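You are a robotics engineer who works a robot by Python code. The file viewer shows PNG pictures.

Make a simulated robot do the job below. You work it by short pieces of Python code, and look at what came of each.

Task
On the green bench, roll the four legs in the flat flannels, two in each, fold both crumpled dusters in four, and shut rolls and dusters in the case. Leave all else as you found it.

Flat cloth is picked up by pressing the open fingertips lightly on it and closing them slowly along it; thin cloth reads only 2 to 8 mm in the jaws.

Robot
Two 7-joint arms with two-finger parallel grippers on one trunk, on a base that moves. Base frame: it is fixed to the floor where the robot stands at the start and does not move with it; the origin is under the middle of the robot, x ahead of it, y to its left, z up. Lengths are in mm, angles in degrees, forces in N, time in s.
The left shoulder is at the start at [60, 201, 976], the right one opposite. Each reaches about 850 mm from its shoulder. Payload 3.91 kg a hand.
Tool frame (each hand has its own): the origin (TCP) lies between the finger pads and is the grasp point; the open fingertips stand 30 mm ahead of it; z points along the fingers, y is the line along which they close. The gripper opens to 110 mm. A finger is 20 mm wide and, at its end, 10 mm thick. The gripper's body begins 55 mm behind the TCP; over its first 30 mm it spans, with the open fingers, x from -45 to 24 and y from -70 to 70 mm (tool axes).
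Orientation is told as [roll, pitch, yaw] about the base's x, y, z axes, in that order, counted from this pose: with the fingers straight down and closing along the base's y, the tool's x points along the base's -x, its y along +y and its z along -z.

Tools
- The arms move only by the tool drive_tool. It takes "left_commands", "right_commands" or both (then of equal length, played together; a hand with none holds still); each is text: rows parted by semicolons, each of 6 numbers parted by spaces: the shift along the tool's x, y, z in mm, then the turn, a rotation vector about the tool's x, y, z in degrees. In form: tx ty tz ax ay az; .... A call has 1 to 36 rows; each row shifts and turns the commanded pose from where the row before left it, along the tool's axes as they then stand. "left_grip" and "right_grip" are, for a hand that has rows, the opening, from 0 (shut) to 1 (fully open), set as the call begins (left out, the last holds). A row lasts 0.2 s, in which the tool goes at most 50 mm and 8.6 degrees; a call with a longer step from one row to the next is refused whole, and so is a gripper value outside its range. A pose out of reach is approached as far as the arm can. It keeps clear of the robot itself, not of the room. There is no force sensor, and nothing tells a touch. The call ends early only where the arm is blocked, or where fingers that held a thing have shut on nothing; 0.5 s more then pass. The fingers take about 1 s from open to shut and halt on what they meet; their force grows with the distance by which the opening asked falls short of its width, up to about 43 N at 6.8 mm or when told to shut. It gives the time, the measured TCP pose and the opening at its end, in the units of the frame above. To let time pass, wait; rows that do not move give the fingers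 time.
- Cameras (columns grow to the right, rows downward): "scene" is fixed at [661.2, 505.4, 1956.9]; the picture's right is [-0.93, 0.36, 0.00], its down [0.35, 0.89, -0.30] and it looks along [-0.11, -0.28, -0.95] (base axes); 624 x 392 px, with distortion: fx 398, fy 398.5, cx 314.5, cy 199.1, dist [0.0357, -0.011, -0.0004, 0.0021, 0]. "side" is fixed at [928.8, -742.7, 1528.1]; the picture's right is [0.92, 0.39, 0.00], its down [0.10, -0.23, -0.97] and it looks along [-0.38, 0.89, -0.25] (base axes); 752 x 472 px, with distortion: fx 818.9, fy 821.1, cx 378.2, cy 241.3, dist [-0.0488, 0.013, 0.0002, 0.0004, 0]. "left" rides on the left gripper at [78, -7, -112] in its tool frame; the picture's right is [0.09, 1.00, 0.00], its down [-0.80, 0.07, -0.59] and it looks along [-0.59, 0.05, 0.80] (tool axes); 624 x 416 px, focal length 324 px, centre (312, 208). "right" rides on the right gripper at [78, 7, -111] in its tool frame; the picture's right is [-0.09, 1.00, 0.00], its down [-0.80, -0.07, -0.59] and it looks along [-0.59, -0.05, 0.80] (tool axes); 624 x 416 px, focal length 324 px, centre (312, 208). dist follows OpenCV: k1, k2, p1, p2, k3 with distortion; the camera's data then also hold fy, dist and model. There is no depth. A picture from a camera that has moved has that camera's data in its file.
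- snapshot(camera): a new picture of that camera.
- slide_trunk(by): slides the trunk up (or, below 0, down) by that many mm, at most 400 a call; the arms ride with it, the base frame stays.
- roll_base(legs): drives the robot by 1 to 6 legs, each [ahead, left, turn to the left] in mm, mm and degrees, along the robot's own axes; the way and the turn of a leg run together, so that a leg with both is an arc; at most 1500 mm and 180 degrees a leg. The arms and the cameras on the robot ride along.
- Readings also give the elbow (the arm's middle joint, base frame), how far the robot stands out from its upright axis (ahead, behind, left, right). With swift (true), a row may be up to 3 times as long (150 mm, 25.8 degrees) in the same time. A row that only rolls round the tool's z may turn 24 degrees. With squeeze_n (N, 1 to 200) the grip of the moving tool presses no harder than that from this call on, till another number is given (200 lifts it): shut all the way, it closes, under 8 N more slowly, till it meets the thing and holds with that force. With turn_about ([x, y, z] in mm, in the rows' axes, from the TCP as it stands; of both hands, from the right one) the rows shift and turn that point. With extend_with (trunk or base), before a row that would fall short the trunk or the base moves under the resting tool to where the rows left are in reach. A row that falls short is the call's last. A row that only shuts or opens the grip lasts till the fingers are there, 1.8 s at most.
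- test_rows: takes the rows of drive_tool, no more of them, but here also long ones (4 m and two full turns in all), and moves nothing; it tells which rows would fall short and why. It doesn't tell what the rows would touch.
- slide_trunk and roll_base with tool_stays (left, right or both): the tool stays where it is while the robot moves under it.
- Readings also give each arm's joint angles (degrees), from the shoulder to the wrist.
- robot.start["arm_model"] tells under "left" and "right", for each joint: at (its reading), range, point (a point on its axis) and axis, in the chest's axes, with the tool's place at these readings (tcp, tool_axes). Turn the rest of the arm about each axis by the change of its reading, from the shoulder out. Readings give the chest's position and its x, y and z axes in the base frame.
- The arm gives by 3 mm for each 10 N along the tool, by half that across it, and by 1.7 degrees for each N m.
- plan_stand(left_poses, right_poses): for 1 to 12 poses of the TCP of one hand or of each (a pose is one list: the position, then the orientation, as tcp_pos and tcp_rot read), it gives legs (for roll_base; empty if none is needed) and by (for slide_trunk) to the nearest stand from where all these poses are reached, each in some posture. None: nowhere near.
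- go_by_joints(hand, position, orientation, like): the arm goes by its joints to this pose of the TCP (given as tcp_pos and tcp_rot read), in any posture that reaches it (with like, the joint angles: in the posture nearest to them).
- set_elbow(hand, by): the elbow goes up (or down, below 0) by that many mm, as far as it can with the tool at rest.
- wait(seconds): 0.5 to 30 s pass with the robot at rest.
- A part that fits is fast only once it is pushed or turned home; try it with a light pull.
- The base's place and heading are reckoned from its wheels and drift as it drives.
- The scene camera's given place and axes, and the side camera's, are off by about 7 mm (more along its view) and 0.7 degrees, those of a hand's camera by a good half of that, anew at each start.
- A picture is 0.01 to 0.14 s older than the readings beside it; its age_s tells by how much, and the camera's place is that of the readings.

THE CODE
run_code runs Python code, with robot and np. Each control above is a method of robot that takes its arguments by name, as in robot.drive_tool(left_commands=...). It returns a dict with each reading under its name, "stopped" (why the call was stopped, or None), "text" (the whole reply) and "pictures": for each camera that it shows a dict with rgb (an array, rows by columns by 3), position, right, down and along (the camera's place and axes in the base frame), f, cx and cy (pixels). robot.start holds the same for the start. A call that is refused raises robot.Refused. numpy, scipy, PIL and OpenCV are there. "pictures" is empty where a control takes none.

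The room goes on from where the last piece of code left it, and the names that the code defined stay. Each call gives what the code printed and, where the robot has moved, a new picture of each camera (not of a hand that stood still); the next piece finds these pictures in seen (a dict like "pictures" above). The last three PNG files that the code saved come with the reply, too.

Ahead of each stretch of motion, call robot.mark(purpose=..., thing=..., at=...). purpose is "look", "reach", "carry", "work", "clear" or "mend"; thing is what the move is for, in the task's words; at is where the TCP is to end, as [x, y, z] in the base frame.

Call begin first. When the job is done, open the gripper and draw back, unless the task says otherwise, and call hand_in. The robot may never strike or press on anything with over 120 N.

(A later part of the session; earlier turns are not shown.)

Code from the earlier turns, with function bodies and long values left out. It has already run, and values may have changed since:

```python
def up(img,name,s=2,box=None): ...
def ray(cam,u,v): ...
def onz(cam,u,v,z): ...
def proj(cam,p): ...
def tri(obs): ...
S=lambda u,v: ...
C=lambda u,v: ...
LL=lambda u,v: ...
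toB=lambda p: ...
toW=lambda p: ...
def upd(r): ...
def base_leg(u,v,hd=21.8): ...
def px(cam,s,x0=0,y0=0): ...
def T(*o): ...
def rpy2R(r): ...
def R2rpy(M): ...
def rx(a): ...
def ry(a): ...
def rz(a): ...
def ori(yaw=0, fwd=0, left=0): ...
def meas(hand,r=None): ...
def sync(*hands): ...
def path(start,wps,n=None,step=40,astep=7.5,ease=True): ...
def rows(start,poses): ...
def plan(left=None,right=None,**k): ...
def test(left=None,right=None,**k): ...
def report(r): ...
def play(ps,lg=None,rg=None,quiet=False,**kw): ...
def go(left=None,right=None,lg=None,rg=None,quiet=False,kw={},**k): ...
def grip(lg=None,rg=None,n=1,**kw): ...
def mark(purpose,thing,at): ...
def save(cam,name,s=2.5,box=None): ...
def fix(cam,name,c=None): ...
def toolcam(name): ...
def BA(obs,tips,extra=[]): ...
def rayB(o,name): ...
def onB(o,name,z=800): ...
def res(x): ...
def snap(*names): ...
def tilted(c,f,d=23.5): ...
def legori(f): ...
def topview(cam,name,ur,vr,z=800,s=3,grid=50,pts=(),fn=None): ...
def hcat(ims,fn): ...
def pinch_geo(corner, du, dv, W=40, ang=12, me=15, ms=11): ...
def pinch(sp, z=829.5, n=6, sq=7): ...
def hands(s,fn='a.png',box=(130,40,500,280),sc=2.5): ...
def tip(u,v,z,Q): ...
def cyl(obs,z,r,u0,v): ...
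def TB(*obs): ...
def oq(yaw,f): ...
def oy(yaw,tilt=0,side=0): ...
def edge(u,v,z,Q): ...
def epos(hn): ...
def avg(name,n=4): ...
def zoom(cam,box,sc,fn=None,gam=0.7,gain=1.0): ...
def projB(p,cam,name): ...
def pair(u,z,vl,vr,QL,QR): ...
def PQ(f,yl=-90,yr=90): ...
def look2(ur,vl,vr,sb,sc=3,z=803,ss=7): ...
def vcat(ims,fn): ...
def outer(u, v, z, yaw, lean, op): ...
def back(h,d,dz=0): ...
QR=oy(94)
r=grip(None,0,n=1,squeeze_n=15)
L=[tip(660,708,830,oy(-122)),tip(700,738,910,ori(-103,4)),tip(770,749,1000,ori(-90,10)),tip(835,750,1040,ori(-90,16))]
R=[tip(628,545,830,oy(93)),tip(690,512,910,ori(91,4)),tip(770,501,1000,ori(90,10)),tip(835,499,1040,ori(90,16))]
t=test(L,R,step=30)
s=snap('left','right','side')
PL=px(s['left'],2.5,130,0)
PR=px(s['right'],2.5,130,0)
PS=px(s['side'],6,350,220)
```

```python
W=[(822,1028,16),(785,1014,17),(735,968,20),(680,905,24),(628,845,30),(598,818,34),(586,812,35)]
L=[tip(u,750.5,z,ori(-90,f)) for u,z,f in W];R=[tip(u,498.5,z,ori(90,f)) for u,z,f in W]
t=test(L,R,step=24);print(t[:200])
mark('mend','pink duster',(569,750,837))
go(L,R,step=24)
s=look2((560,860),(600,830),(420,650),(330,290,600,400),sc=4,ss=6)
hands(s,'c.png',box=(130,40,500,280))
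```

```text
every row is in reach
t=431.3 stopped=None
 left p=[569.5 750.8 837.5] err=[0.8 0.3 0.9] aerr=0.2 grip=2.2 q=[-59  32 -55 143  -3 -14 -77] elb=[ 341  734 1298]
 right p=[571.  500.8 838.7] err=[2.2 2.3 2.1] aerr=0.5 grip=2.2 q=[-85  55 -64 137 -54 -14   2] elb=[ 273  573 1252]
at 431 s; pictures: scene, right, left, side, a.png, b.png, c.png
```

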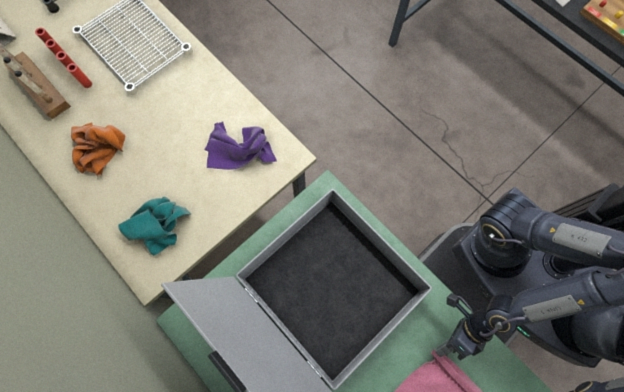

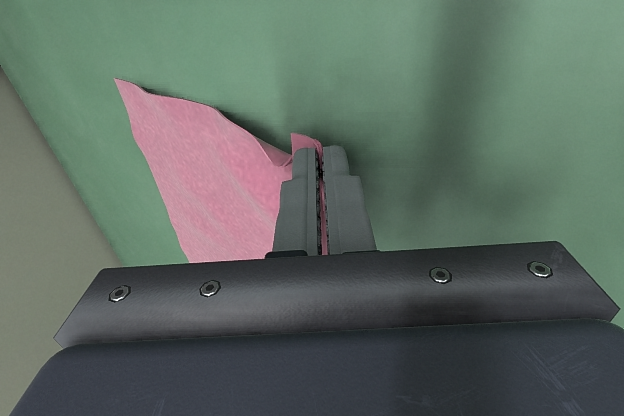

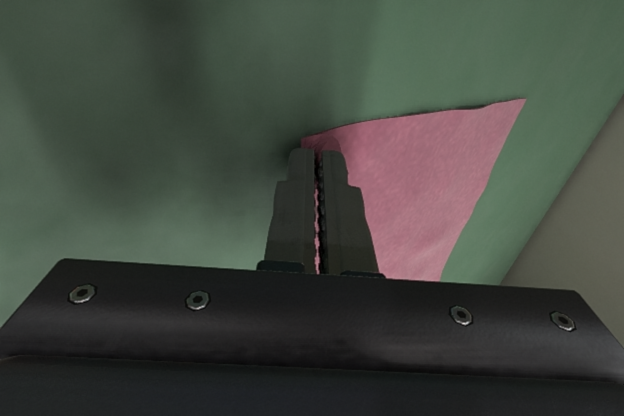

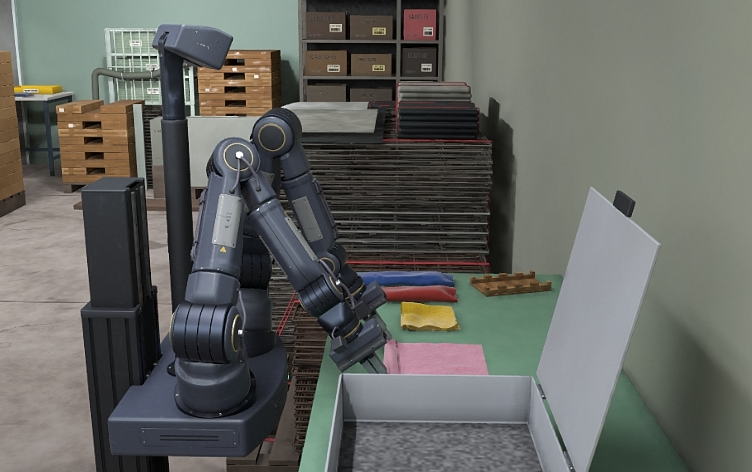

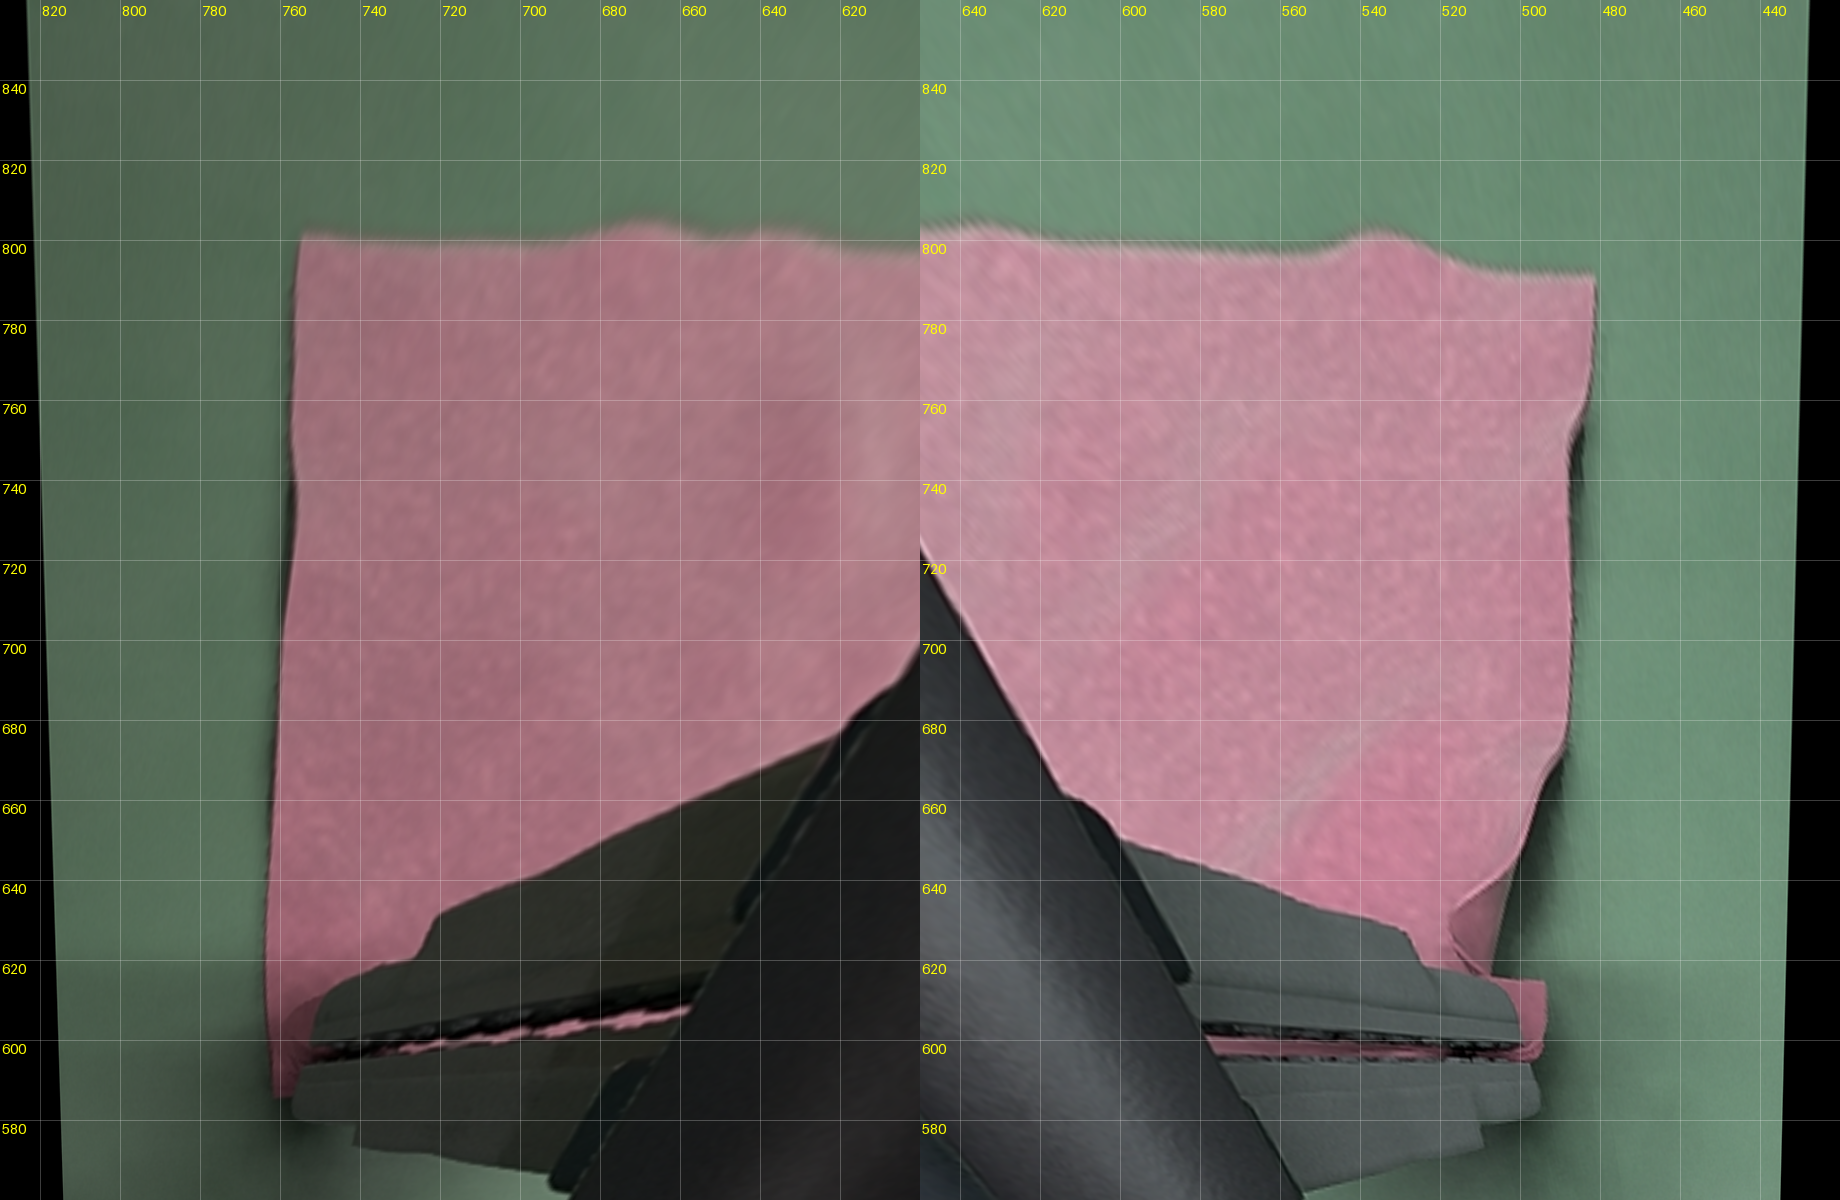

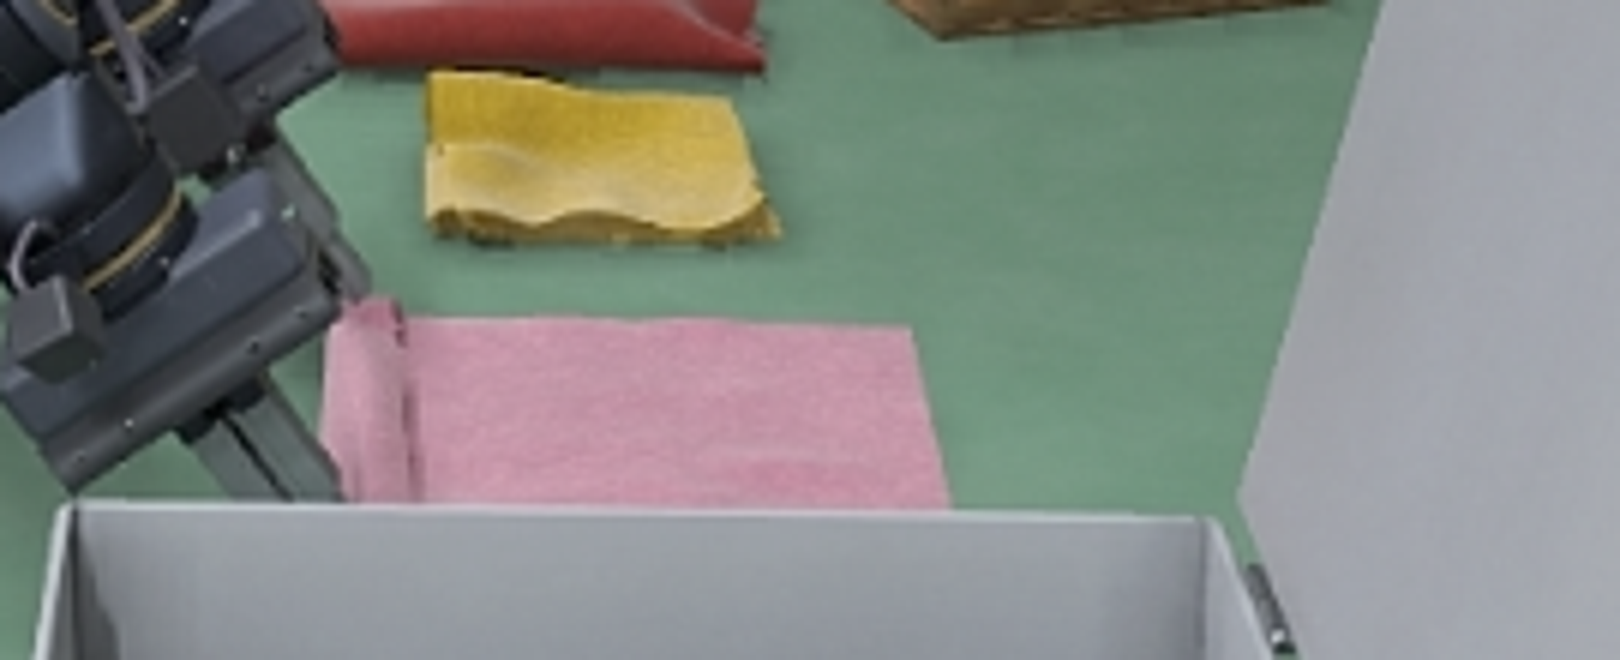

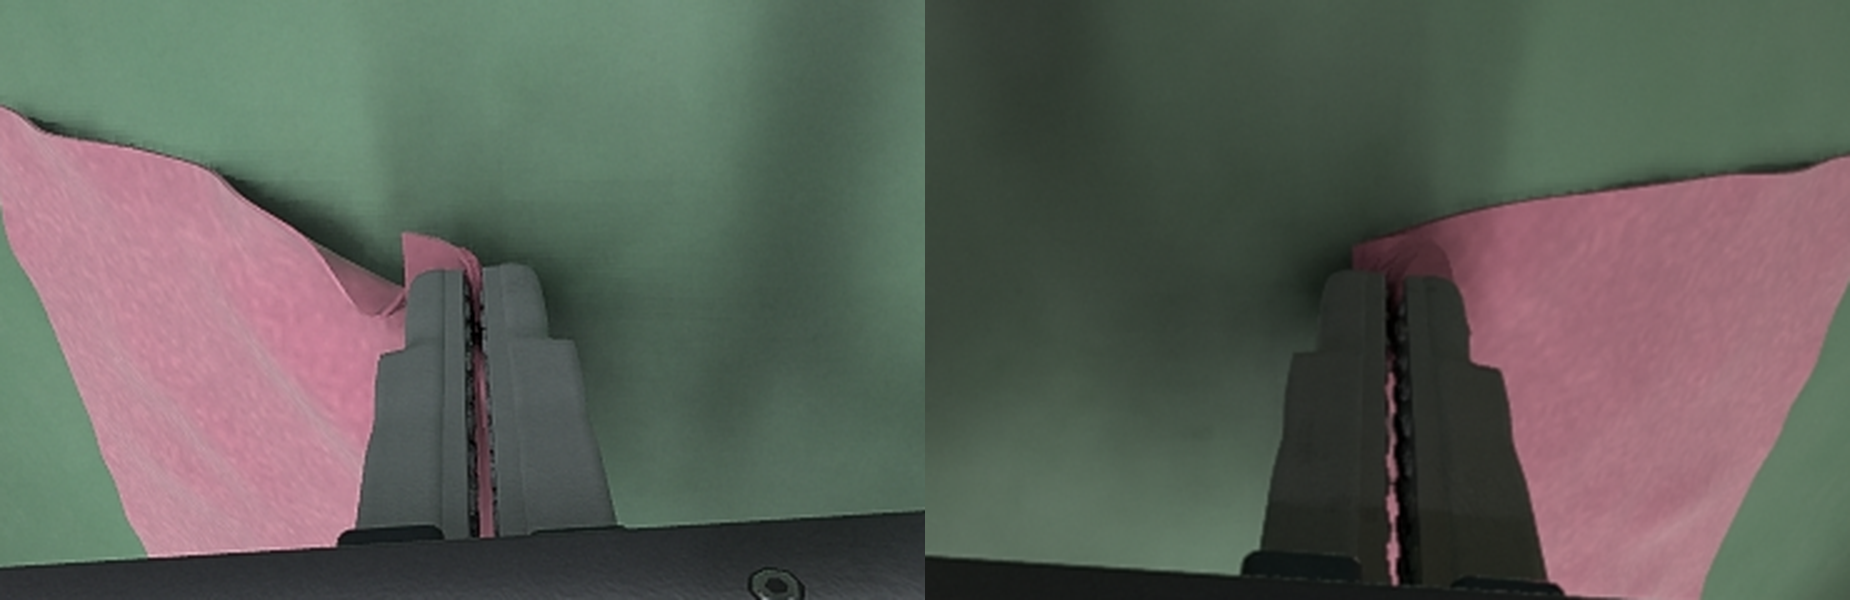

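```python
grip(18,18,n=1)
go([back('left',18,14)],[back('right',18,14)],n=2,quiet=True)
L=[tip(610,752,862,ori(-90,20)),tip(660,750,860,ori(-90,0))];R=[tip(610,497,862,ori(90,20)),tip(655,497,860,ori(90,0))]
t=test(L,R,step=30);print(t[:200])
go(L,R,lg=44,rg=44,step=30)
s=look2((520,830),(600,830),(420,650),(330,290,600,400),sc=4,ss=6)
```

```text
t=432.1 stopped=None
 left p=[568.4 751.9 836.7] err=[-0.4  1.4  0.1] aerr=0.2 grip=18.2 q=[-58  32 -55 143  -4 -15 -77] elb=[ 341  735 1298]
 right p=[568.8 499.1 837.2] err=[0.1 0.6 0.6] aerr=0.3 grip=18.2 q=[-85  55 -64 137 -54 -13   2] elb=[ 274  571 1252]
every row is in reach
t=434.8 stopped=None
 left p=[659.6 750.7 889.8] err=[-0.4  0.7 -0.2] aerr=0.2 grip=44.2 q=[-43  38 -47  98   9  55 -93] elb=[ 402  739 1274]
 right p=[654.4 497.8 890.4] err=[-0.6  0.8  0.4] aerr=0.3 grip=44.2 q=[-28  36 -10  95 -16  57 -61] elb=[ 423  370 1265]
at 435 s; pictures: scene, right, left, side, a.png, b.png
```

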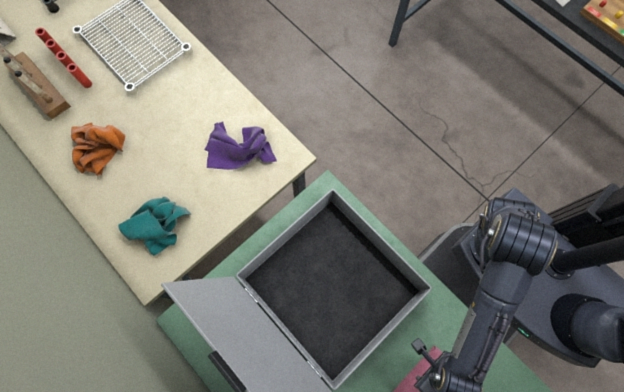

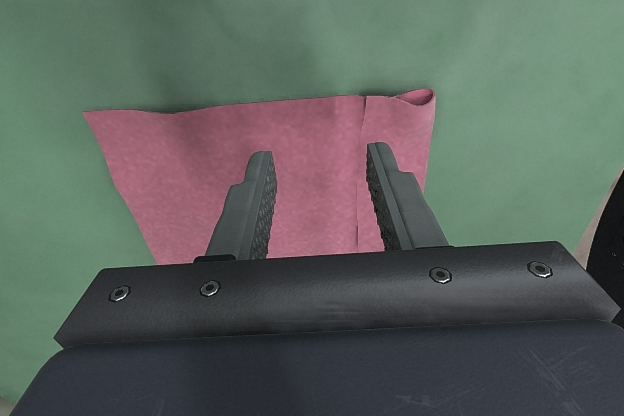

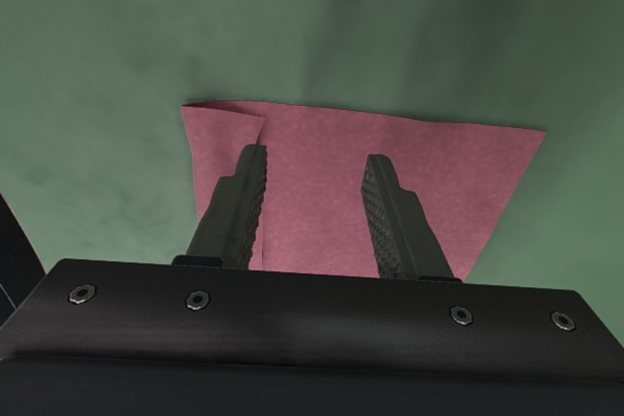

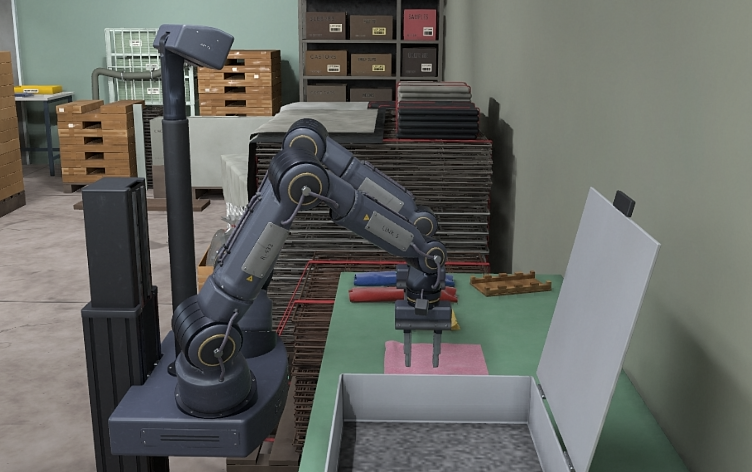

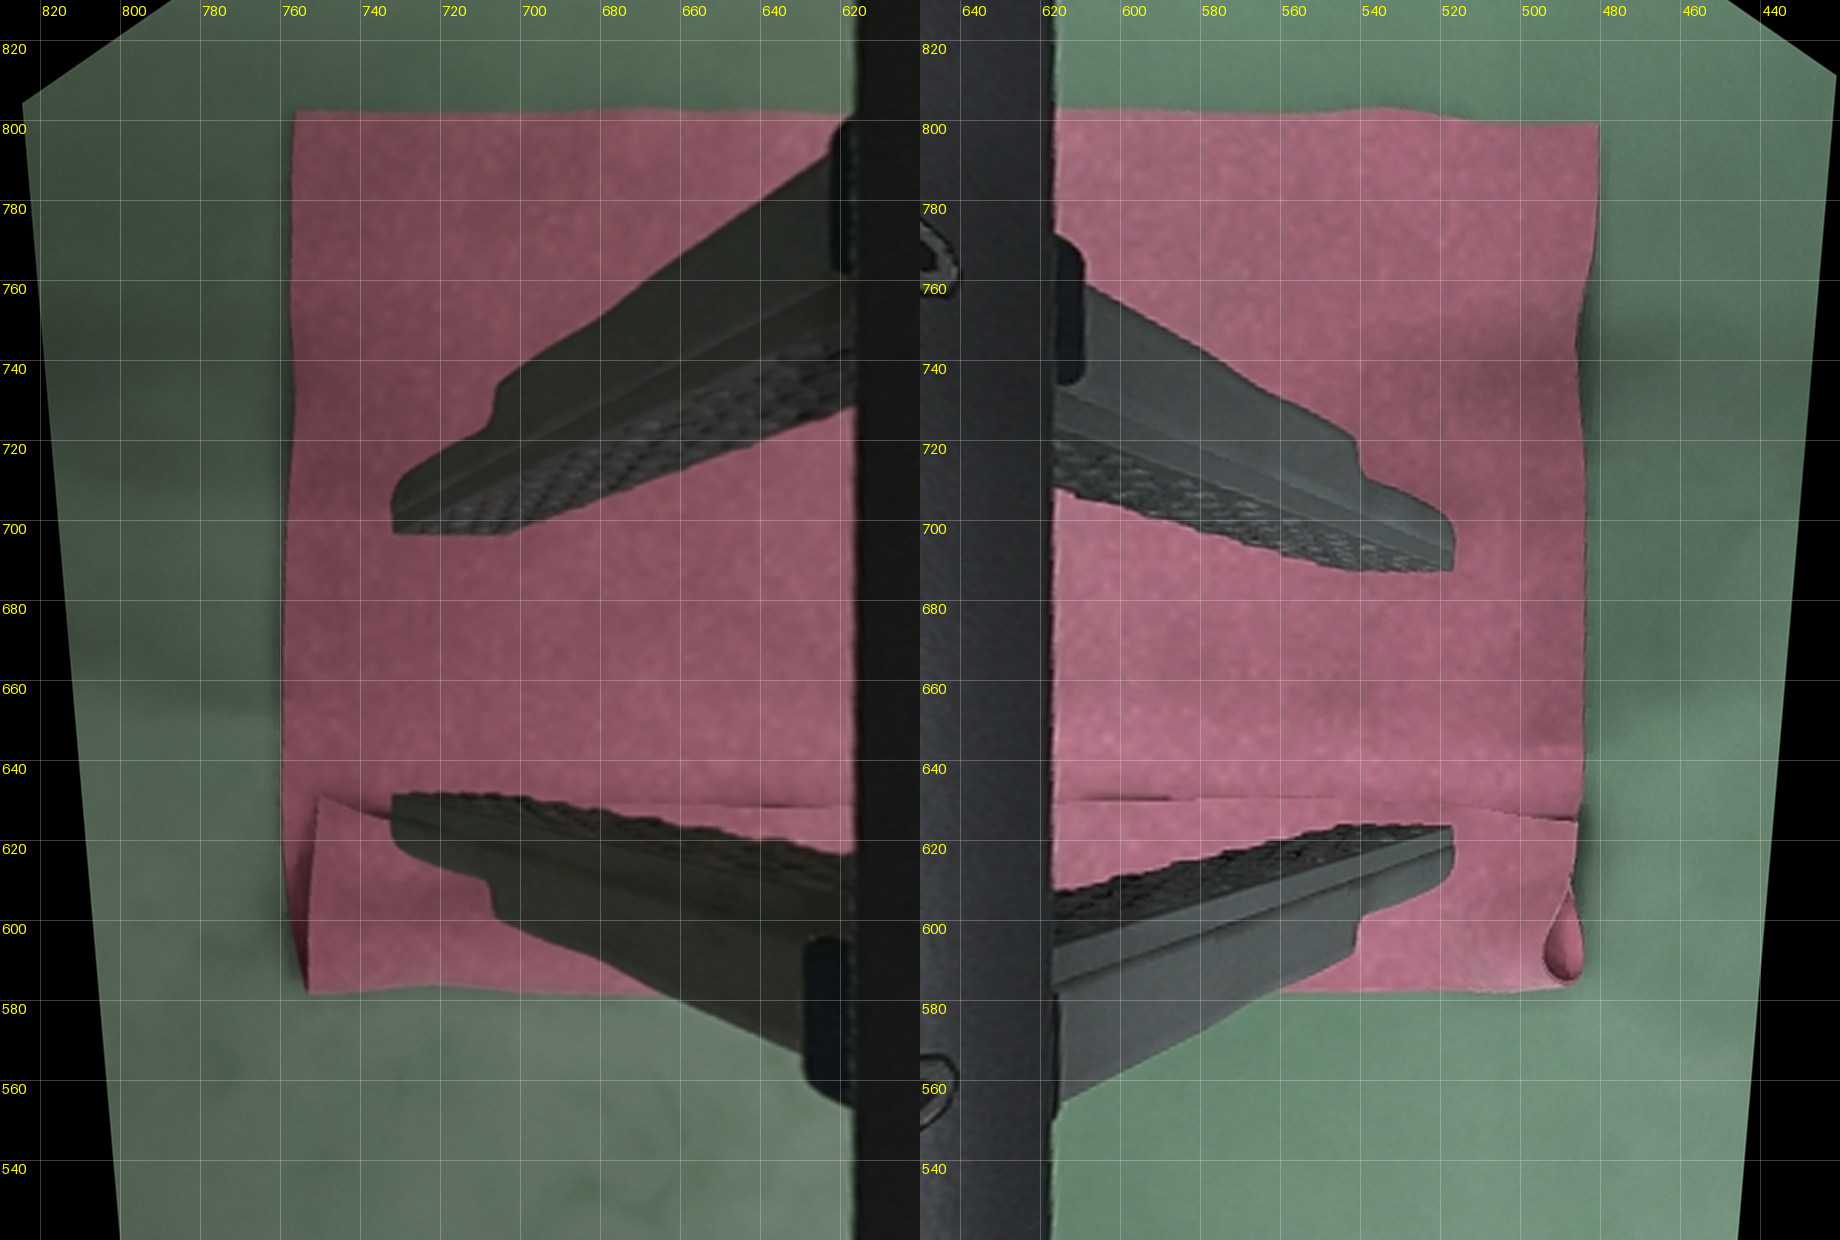

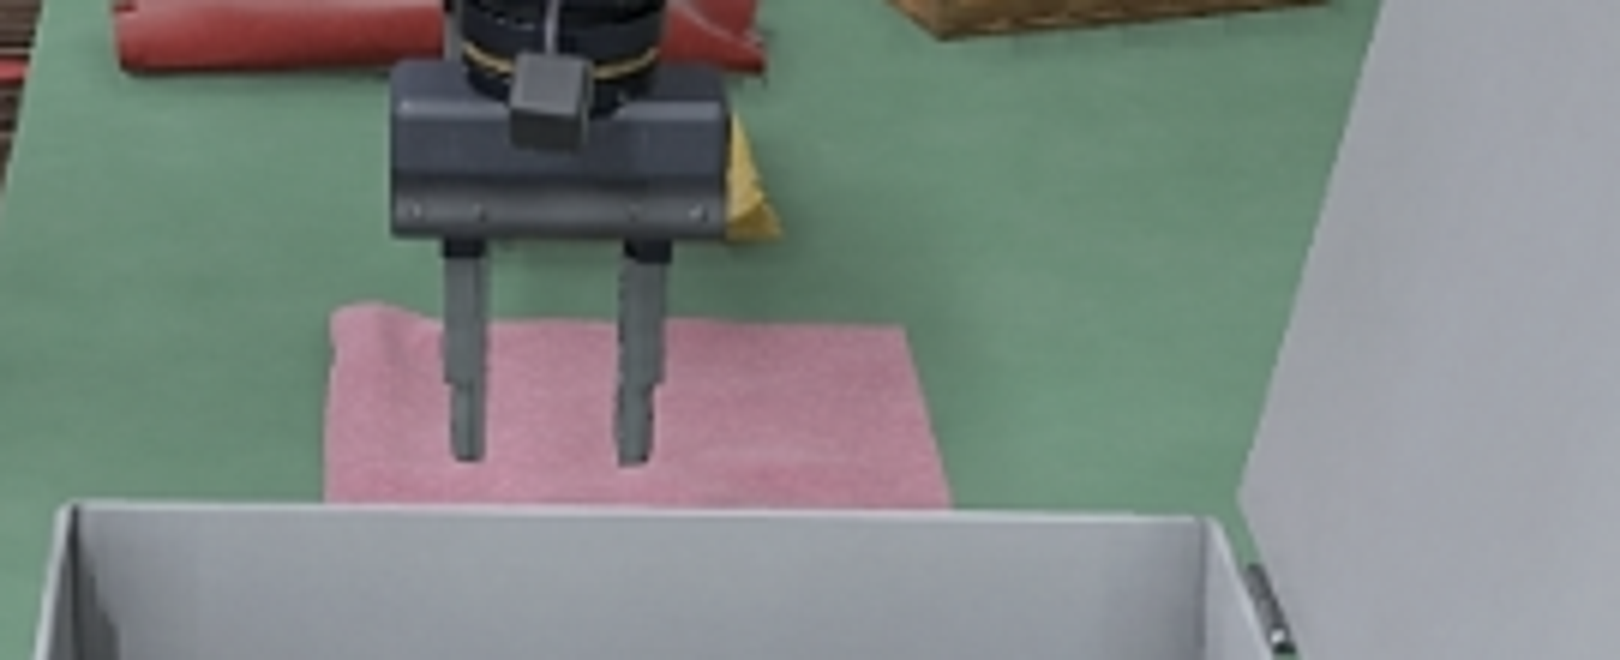

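```python
mark('reach','pink duster',(666,748,831))
QL,QR=oy(-91),oy(89.5)
go([tip(666.5,748,812,QL)],[tip(665,495,812,QR)],lg=41,rg=41,n=3,quiet=True)
go([tip(666.5,748,800.3,QL)],[tip(665,495,800.3,QR)],n=3,quiet=True)
r=grip(0,0,n=1,squeeze_n=15)
if r['left_grip_width']>1.2 and r['right_grip_width']>1.2:
    mark('work','pink duster',(756,750,970))
    go([tip(668,748,830,QL),tip(705,749,905,ori(-90,4)),tip(760,750,945,ori(-90,8))],[tip(667,495,830,QR),tip(705,496,905,ori(90,4)),tip(760,497,945,ori(90,8))],step=22)
s=snap('left','right','side')
hands(s,'a.png',box=(130,0,500,280));zoom(s['side'],(330,250,600,400),6,'b.png',gam=.9)
```

```text
t=440.2 stopped=None
 left p=[666.5 748.7 831.6] err=[0.  0.7 1.3] aerr=0.3 grip=2.6 q=[-37  45 -43  99  12  47 -97] elb=[ 437  728 1251]
 right p=[664.7 495.5 832.2] err=[-0.3  0.5  1.9] aerr=0.3 grip=2.6 q=[-25  42 -10  96 -16  49 -61] elb=[ 455  383 1243]
t=442.7 stopped=None
 left p=[756.2 750.7 974.9] err=[0.3 0.7 0.2] aerr=0.1 grip=2.6 q=[-39  42 -48  74  10  67 -93] elb=[ 424  734 1261]
 right p=[755.7 497.3 975.3] err=[-0.1  0.3  0.6] aerr=0.1 grip=2.6 q=[-26  40  -8  70 -17  70 -66] elb=[ 444  379 1251]
at 443 s; pictures: scene, right, left, side, a.png, b.png
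```

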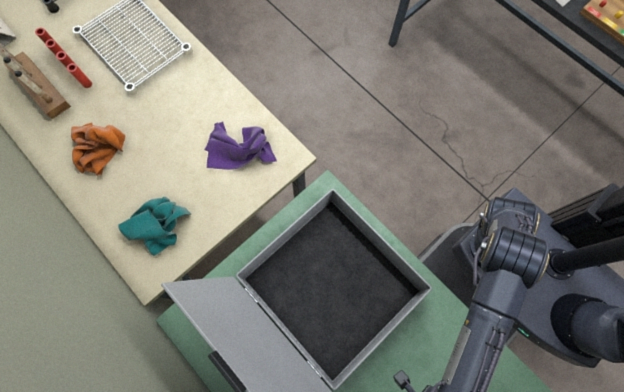

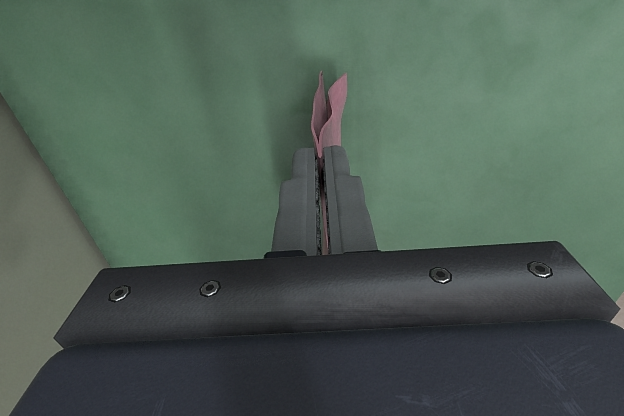

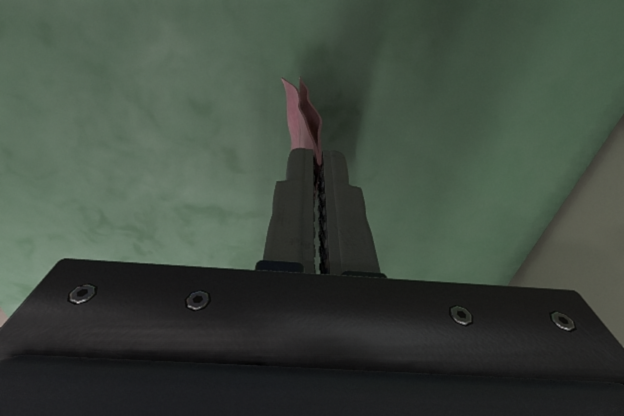

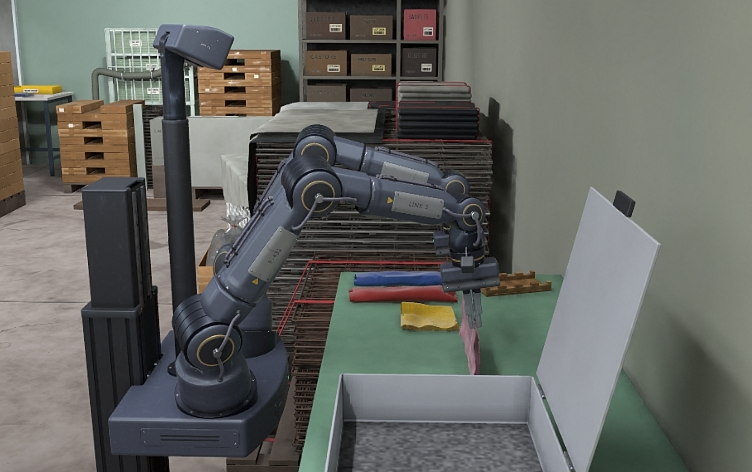

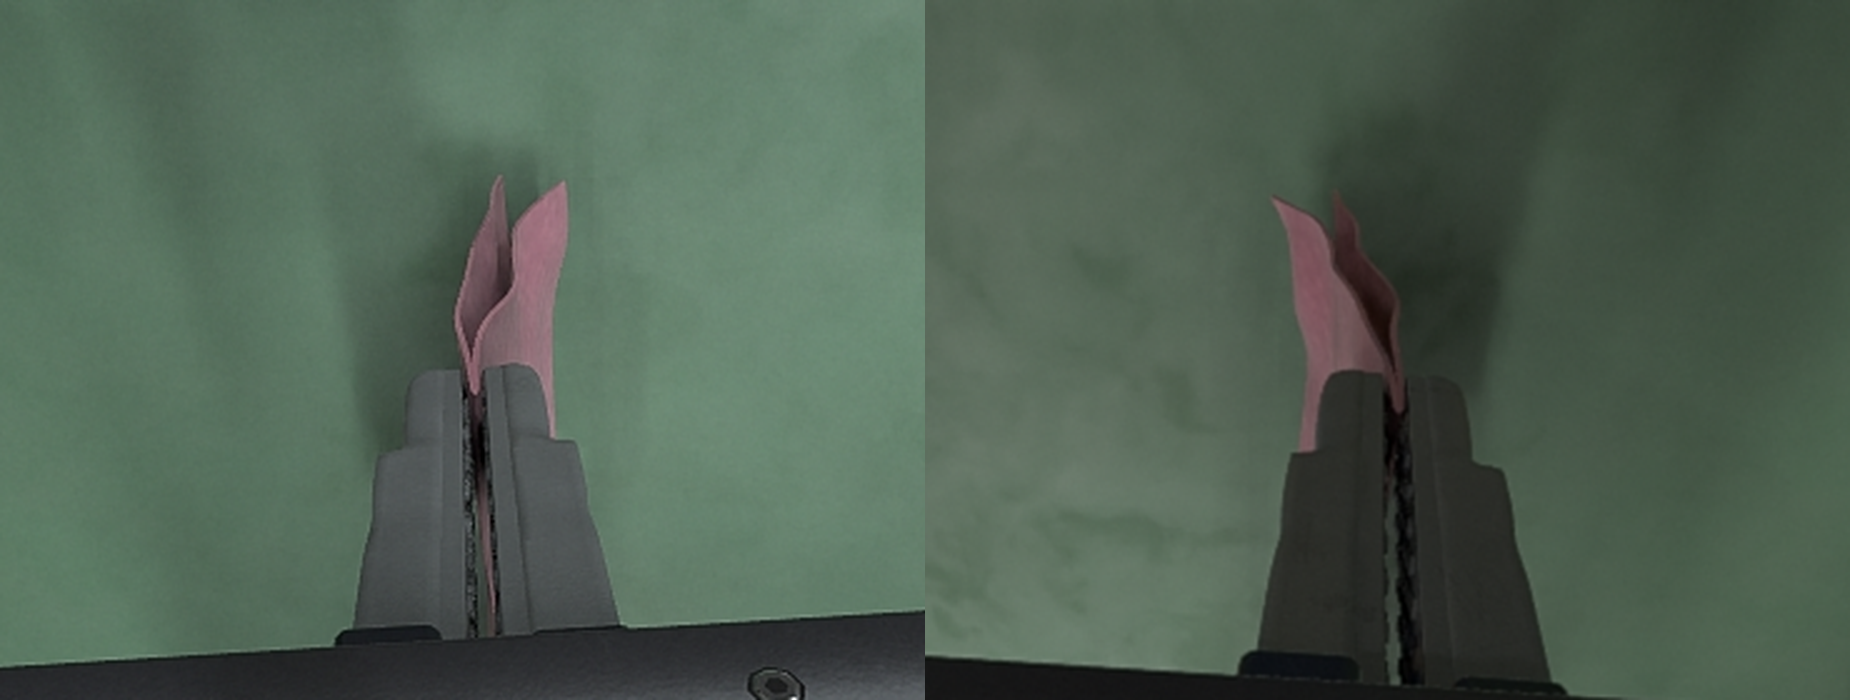

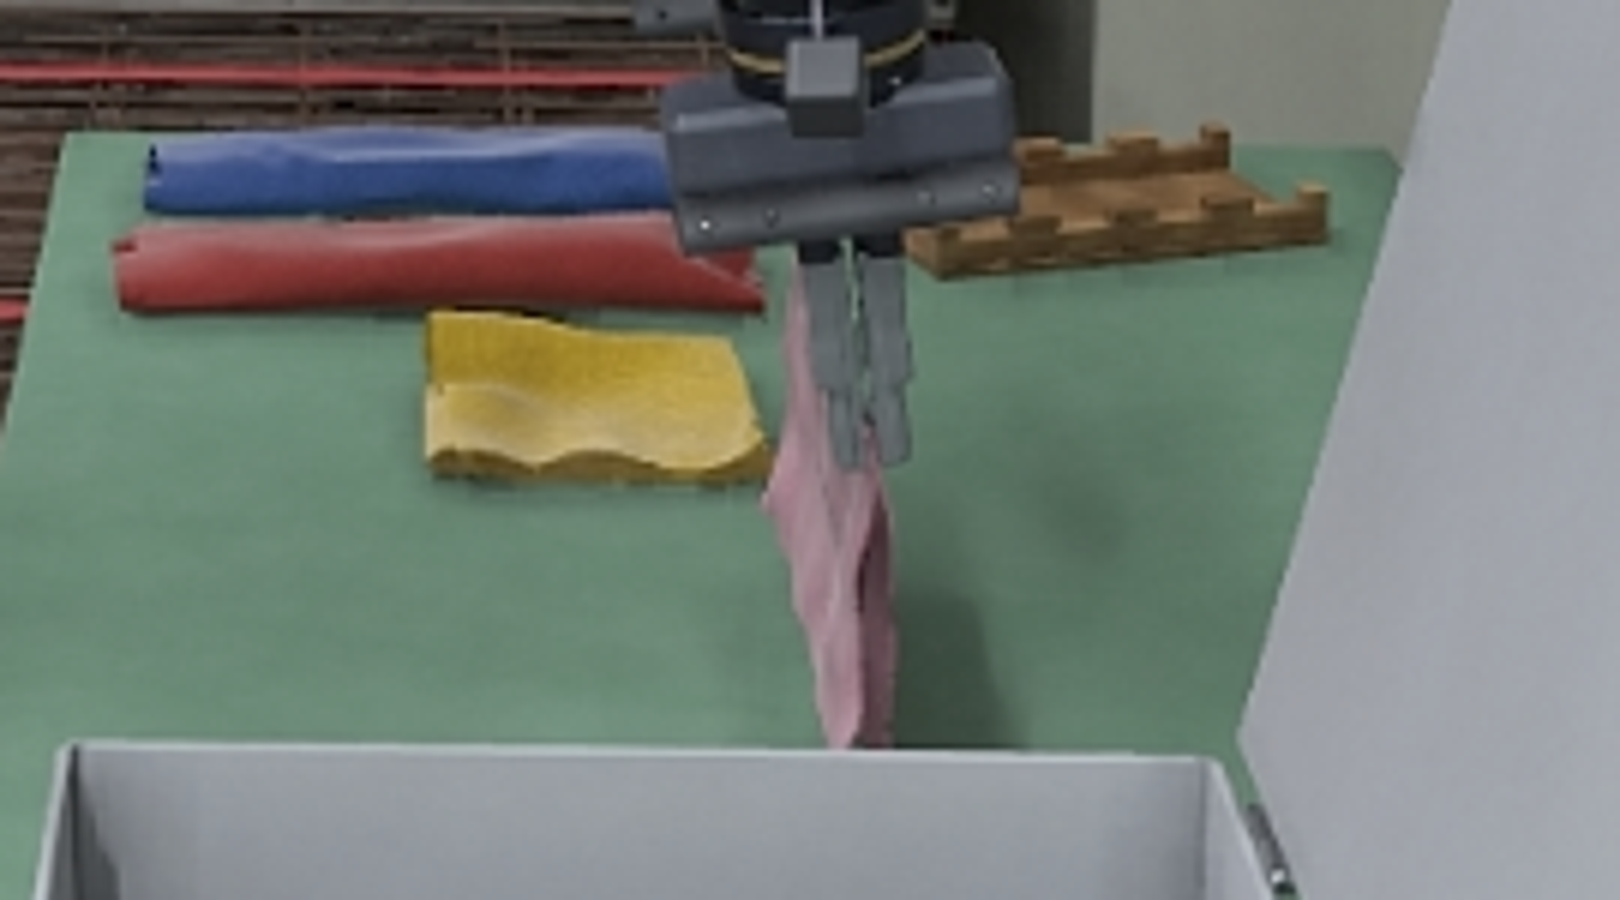

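```python
W=[(745,922,12),(700,906,17),(652,866,24),(620,827,30),(605,813,33)]
L=[tip(u,750,z,ori(-90,f)) for u,z,f in W];R=[tip(u,497,z,ori(90,f)) for u,z,f in W]
print(test(L,R,step=22)[:200])
mark('work','pink duster',(589,750,838))
go(L,R,step=22)
s=look2((560,800),(600,830),(420,650),(330,290,600,400),sc=4,ss=6)
```

```text
every row is in reach
t=449.3 stopped=None
 left p=[588.6 750.9 838.7] err=[-0.1  0.9  0.5] aerr=0.1 grip=2.6 q=[-54  31 -51 138   5  -9 -87] elb=[ 350  748 1297]
 right p=[589.1 497.8 838.8] err=[0.4 0.8 0.6] aerr=0.3 grip=2.6 q=[-76  48 -57 133 -53  -6  -6] elb=[ 308  530 1272]
at 449 s; pictures: scene, right, left, side, a.png, b.png
```

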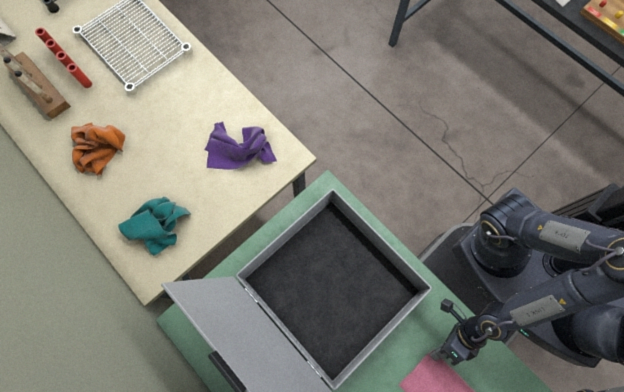

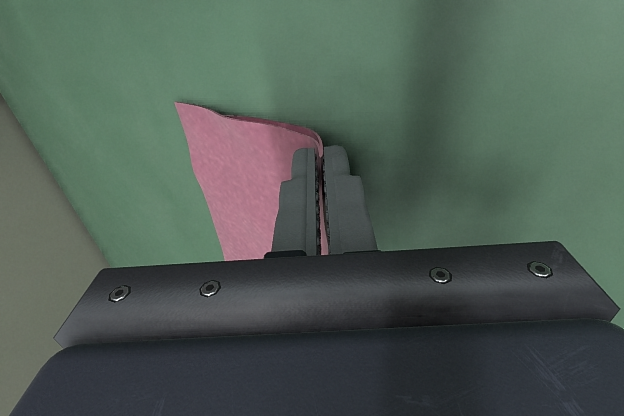

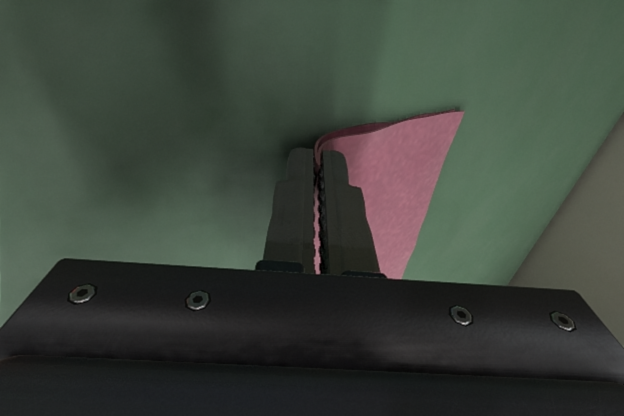

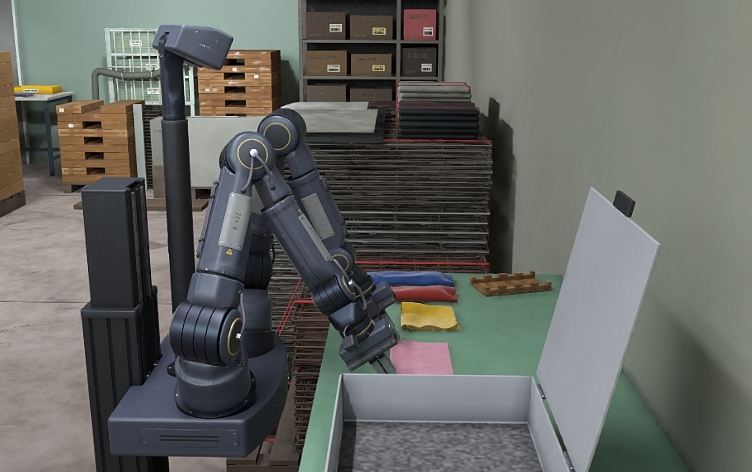

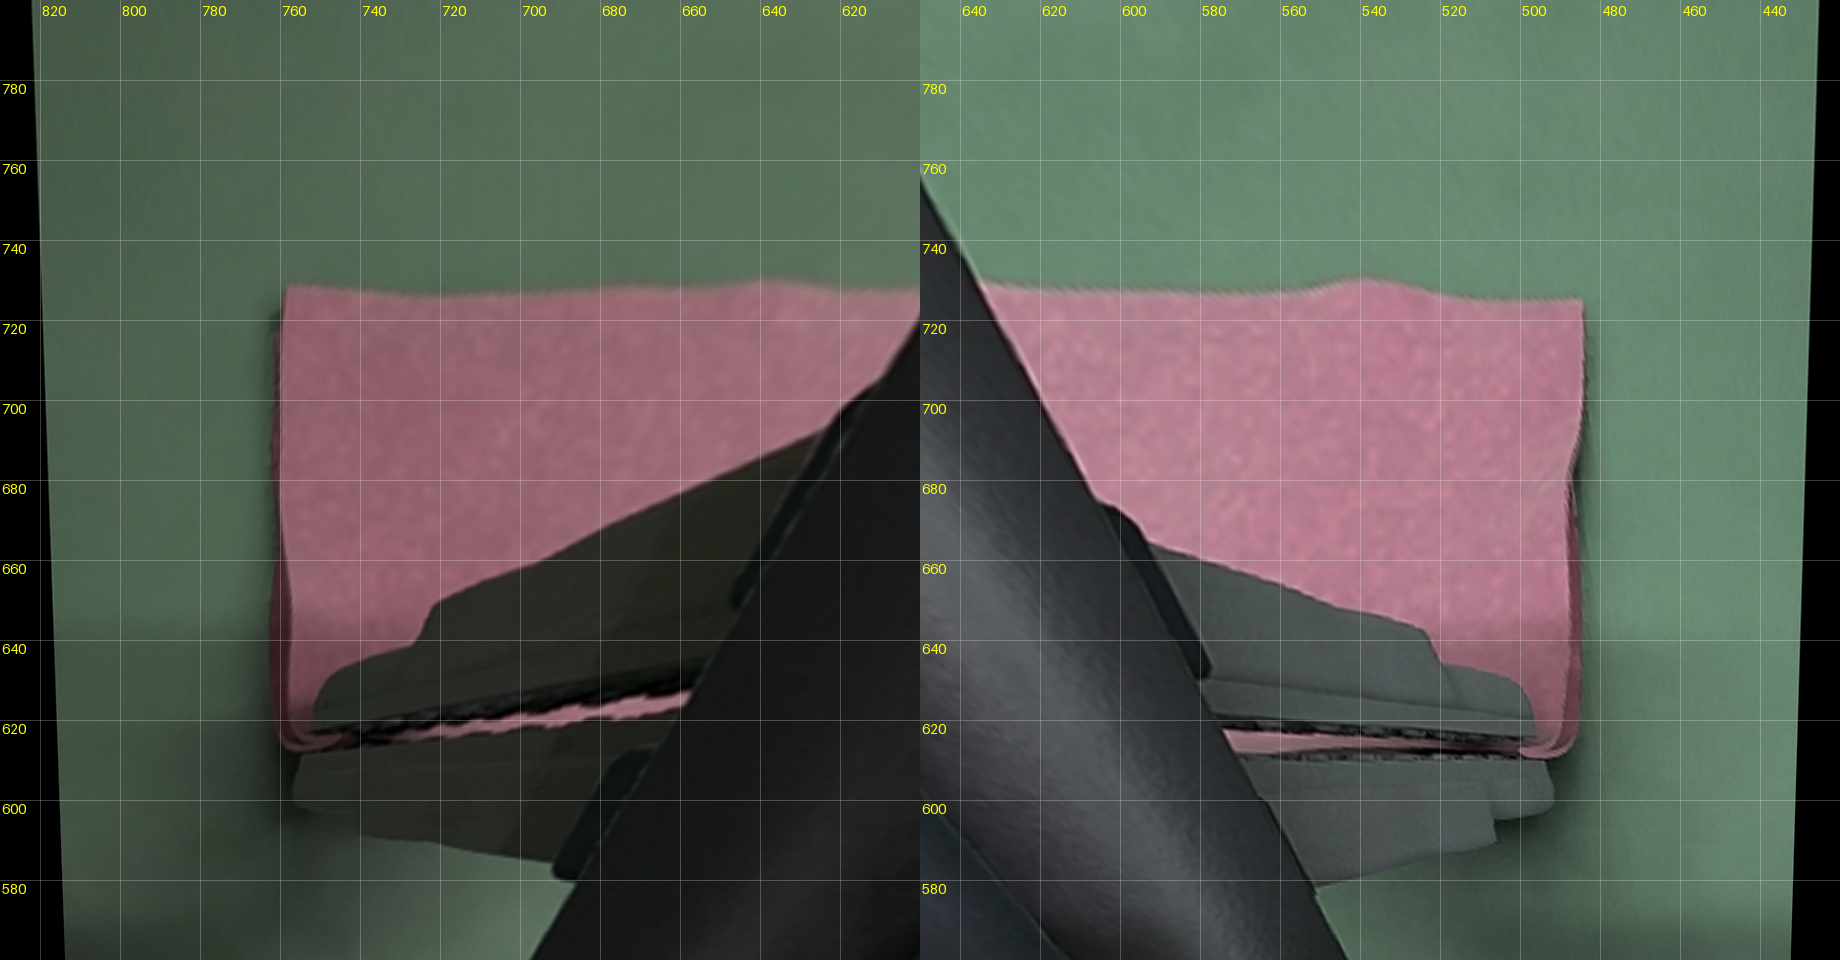

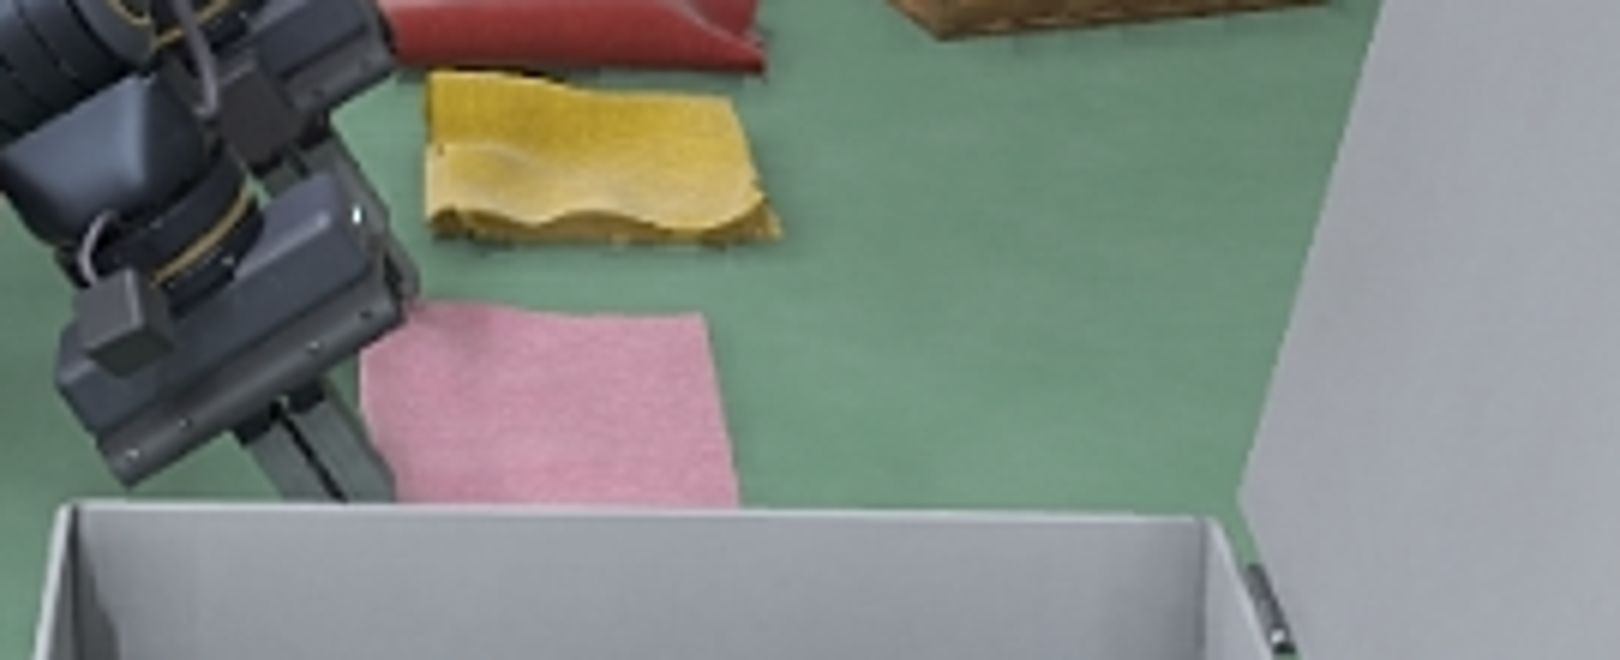

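```python
mark('clear','pink duster',(572,750,868))
grip(16,16,n=1,quiet=True) if False else grip(16,16,n=1)
go([back('left',30,5)],[back('right',30,5)],n=2,quiet=True)
mark('reach','pink duster',(659,623,829))
L=[tip(600,780,880,ori(-80,24)),tip(645,895,930,ori(-45,12)),tip(690,1020,940,ori(0,0))]
R=[tip(600,510,875,ori(80,24)),tip(640,575,885,ori(42,10)),tip(659,623,850,ori(0,0))]
t=test(L,R,step=35);print(t[:300])
go(L,R,lg=50,rg=110,step=35)
s=snap('left','right','side')
a=topview(s['right'],'right',(560,760),(460,790),z=804,s=5,grid=20,fn='a.png')
zoom(s['side'],(330,290,600,400),6,'c.png',gam=.9)
```

```text
t=450.1 stopped=None
 left p=[588.5 750.6 838.1] err=[-0.1  0.6 -0.1] aerr=0.0 grip=15.7 q=[-54  31 -51 138   5  -9 -87] elb=[ 350  748 1296]
 right p=[589.1 497.4 838.3] err=[0.4 0.4 0.1] aerr=0.2 grip=15.7 q=[-76  48 -57 133 -53  -6  -6] elb=[ 309  529 1272]
every row is in reach
t=454.8 stopped=None
 left p=[ 691.1 1021.4  970.6] err=[1.1 1.4 0.6] aerr=0.3 grip=49.6 q=[-17  45 -76  67  30  82 -47] elb=[ 478  796 1224]
 right p=[658.7 623.5 880.7] err=[-0.3  0.5  0.7] aerr=0.4 grip=110.1 q=[-51  52 -29  82   6  60  26] elb=[ 414  503 1243]
at 455 s; pictures: scene, right, left, side, a.png, c.png
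```

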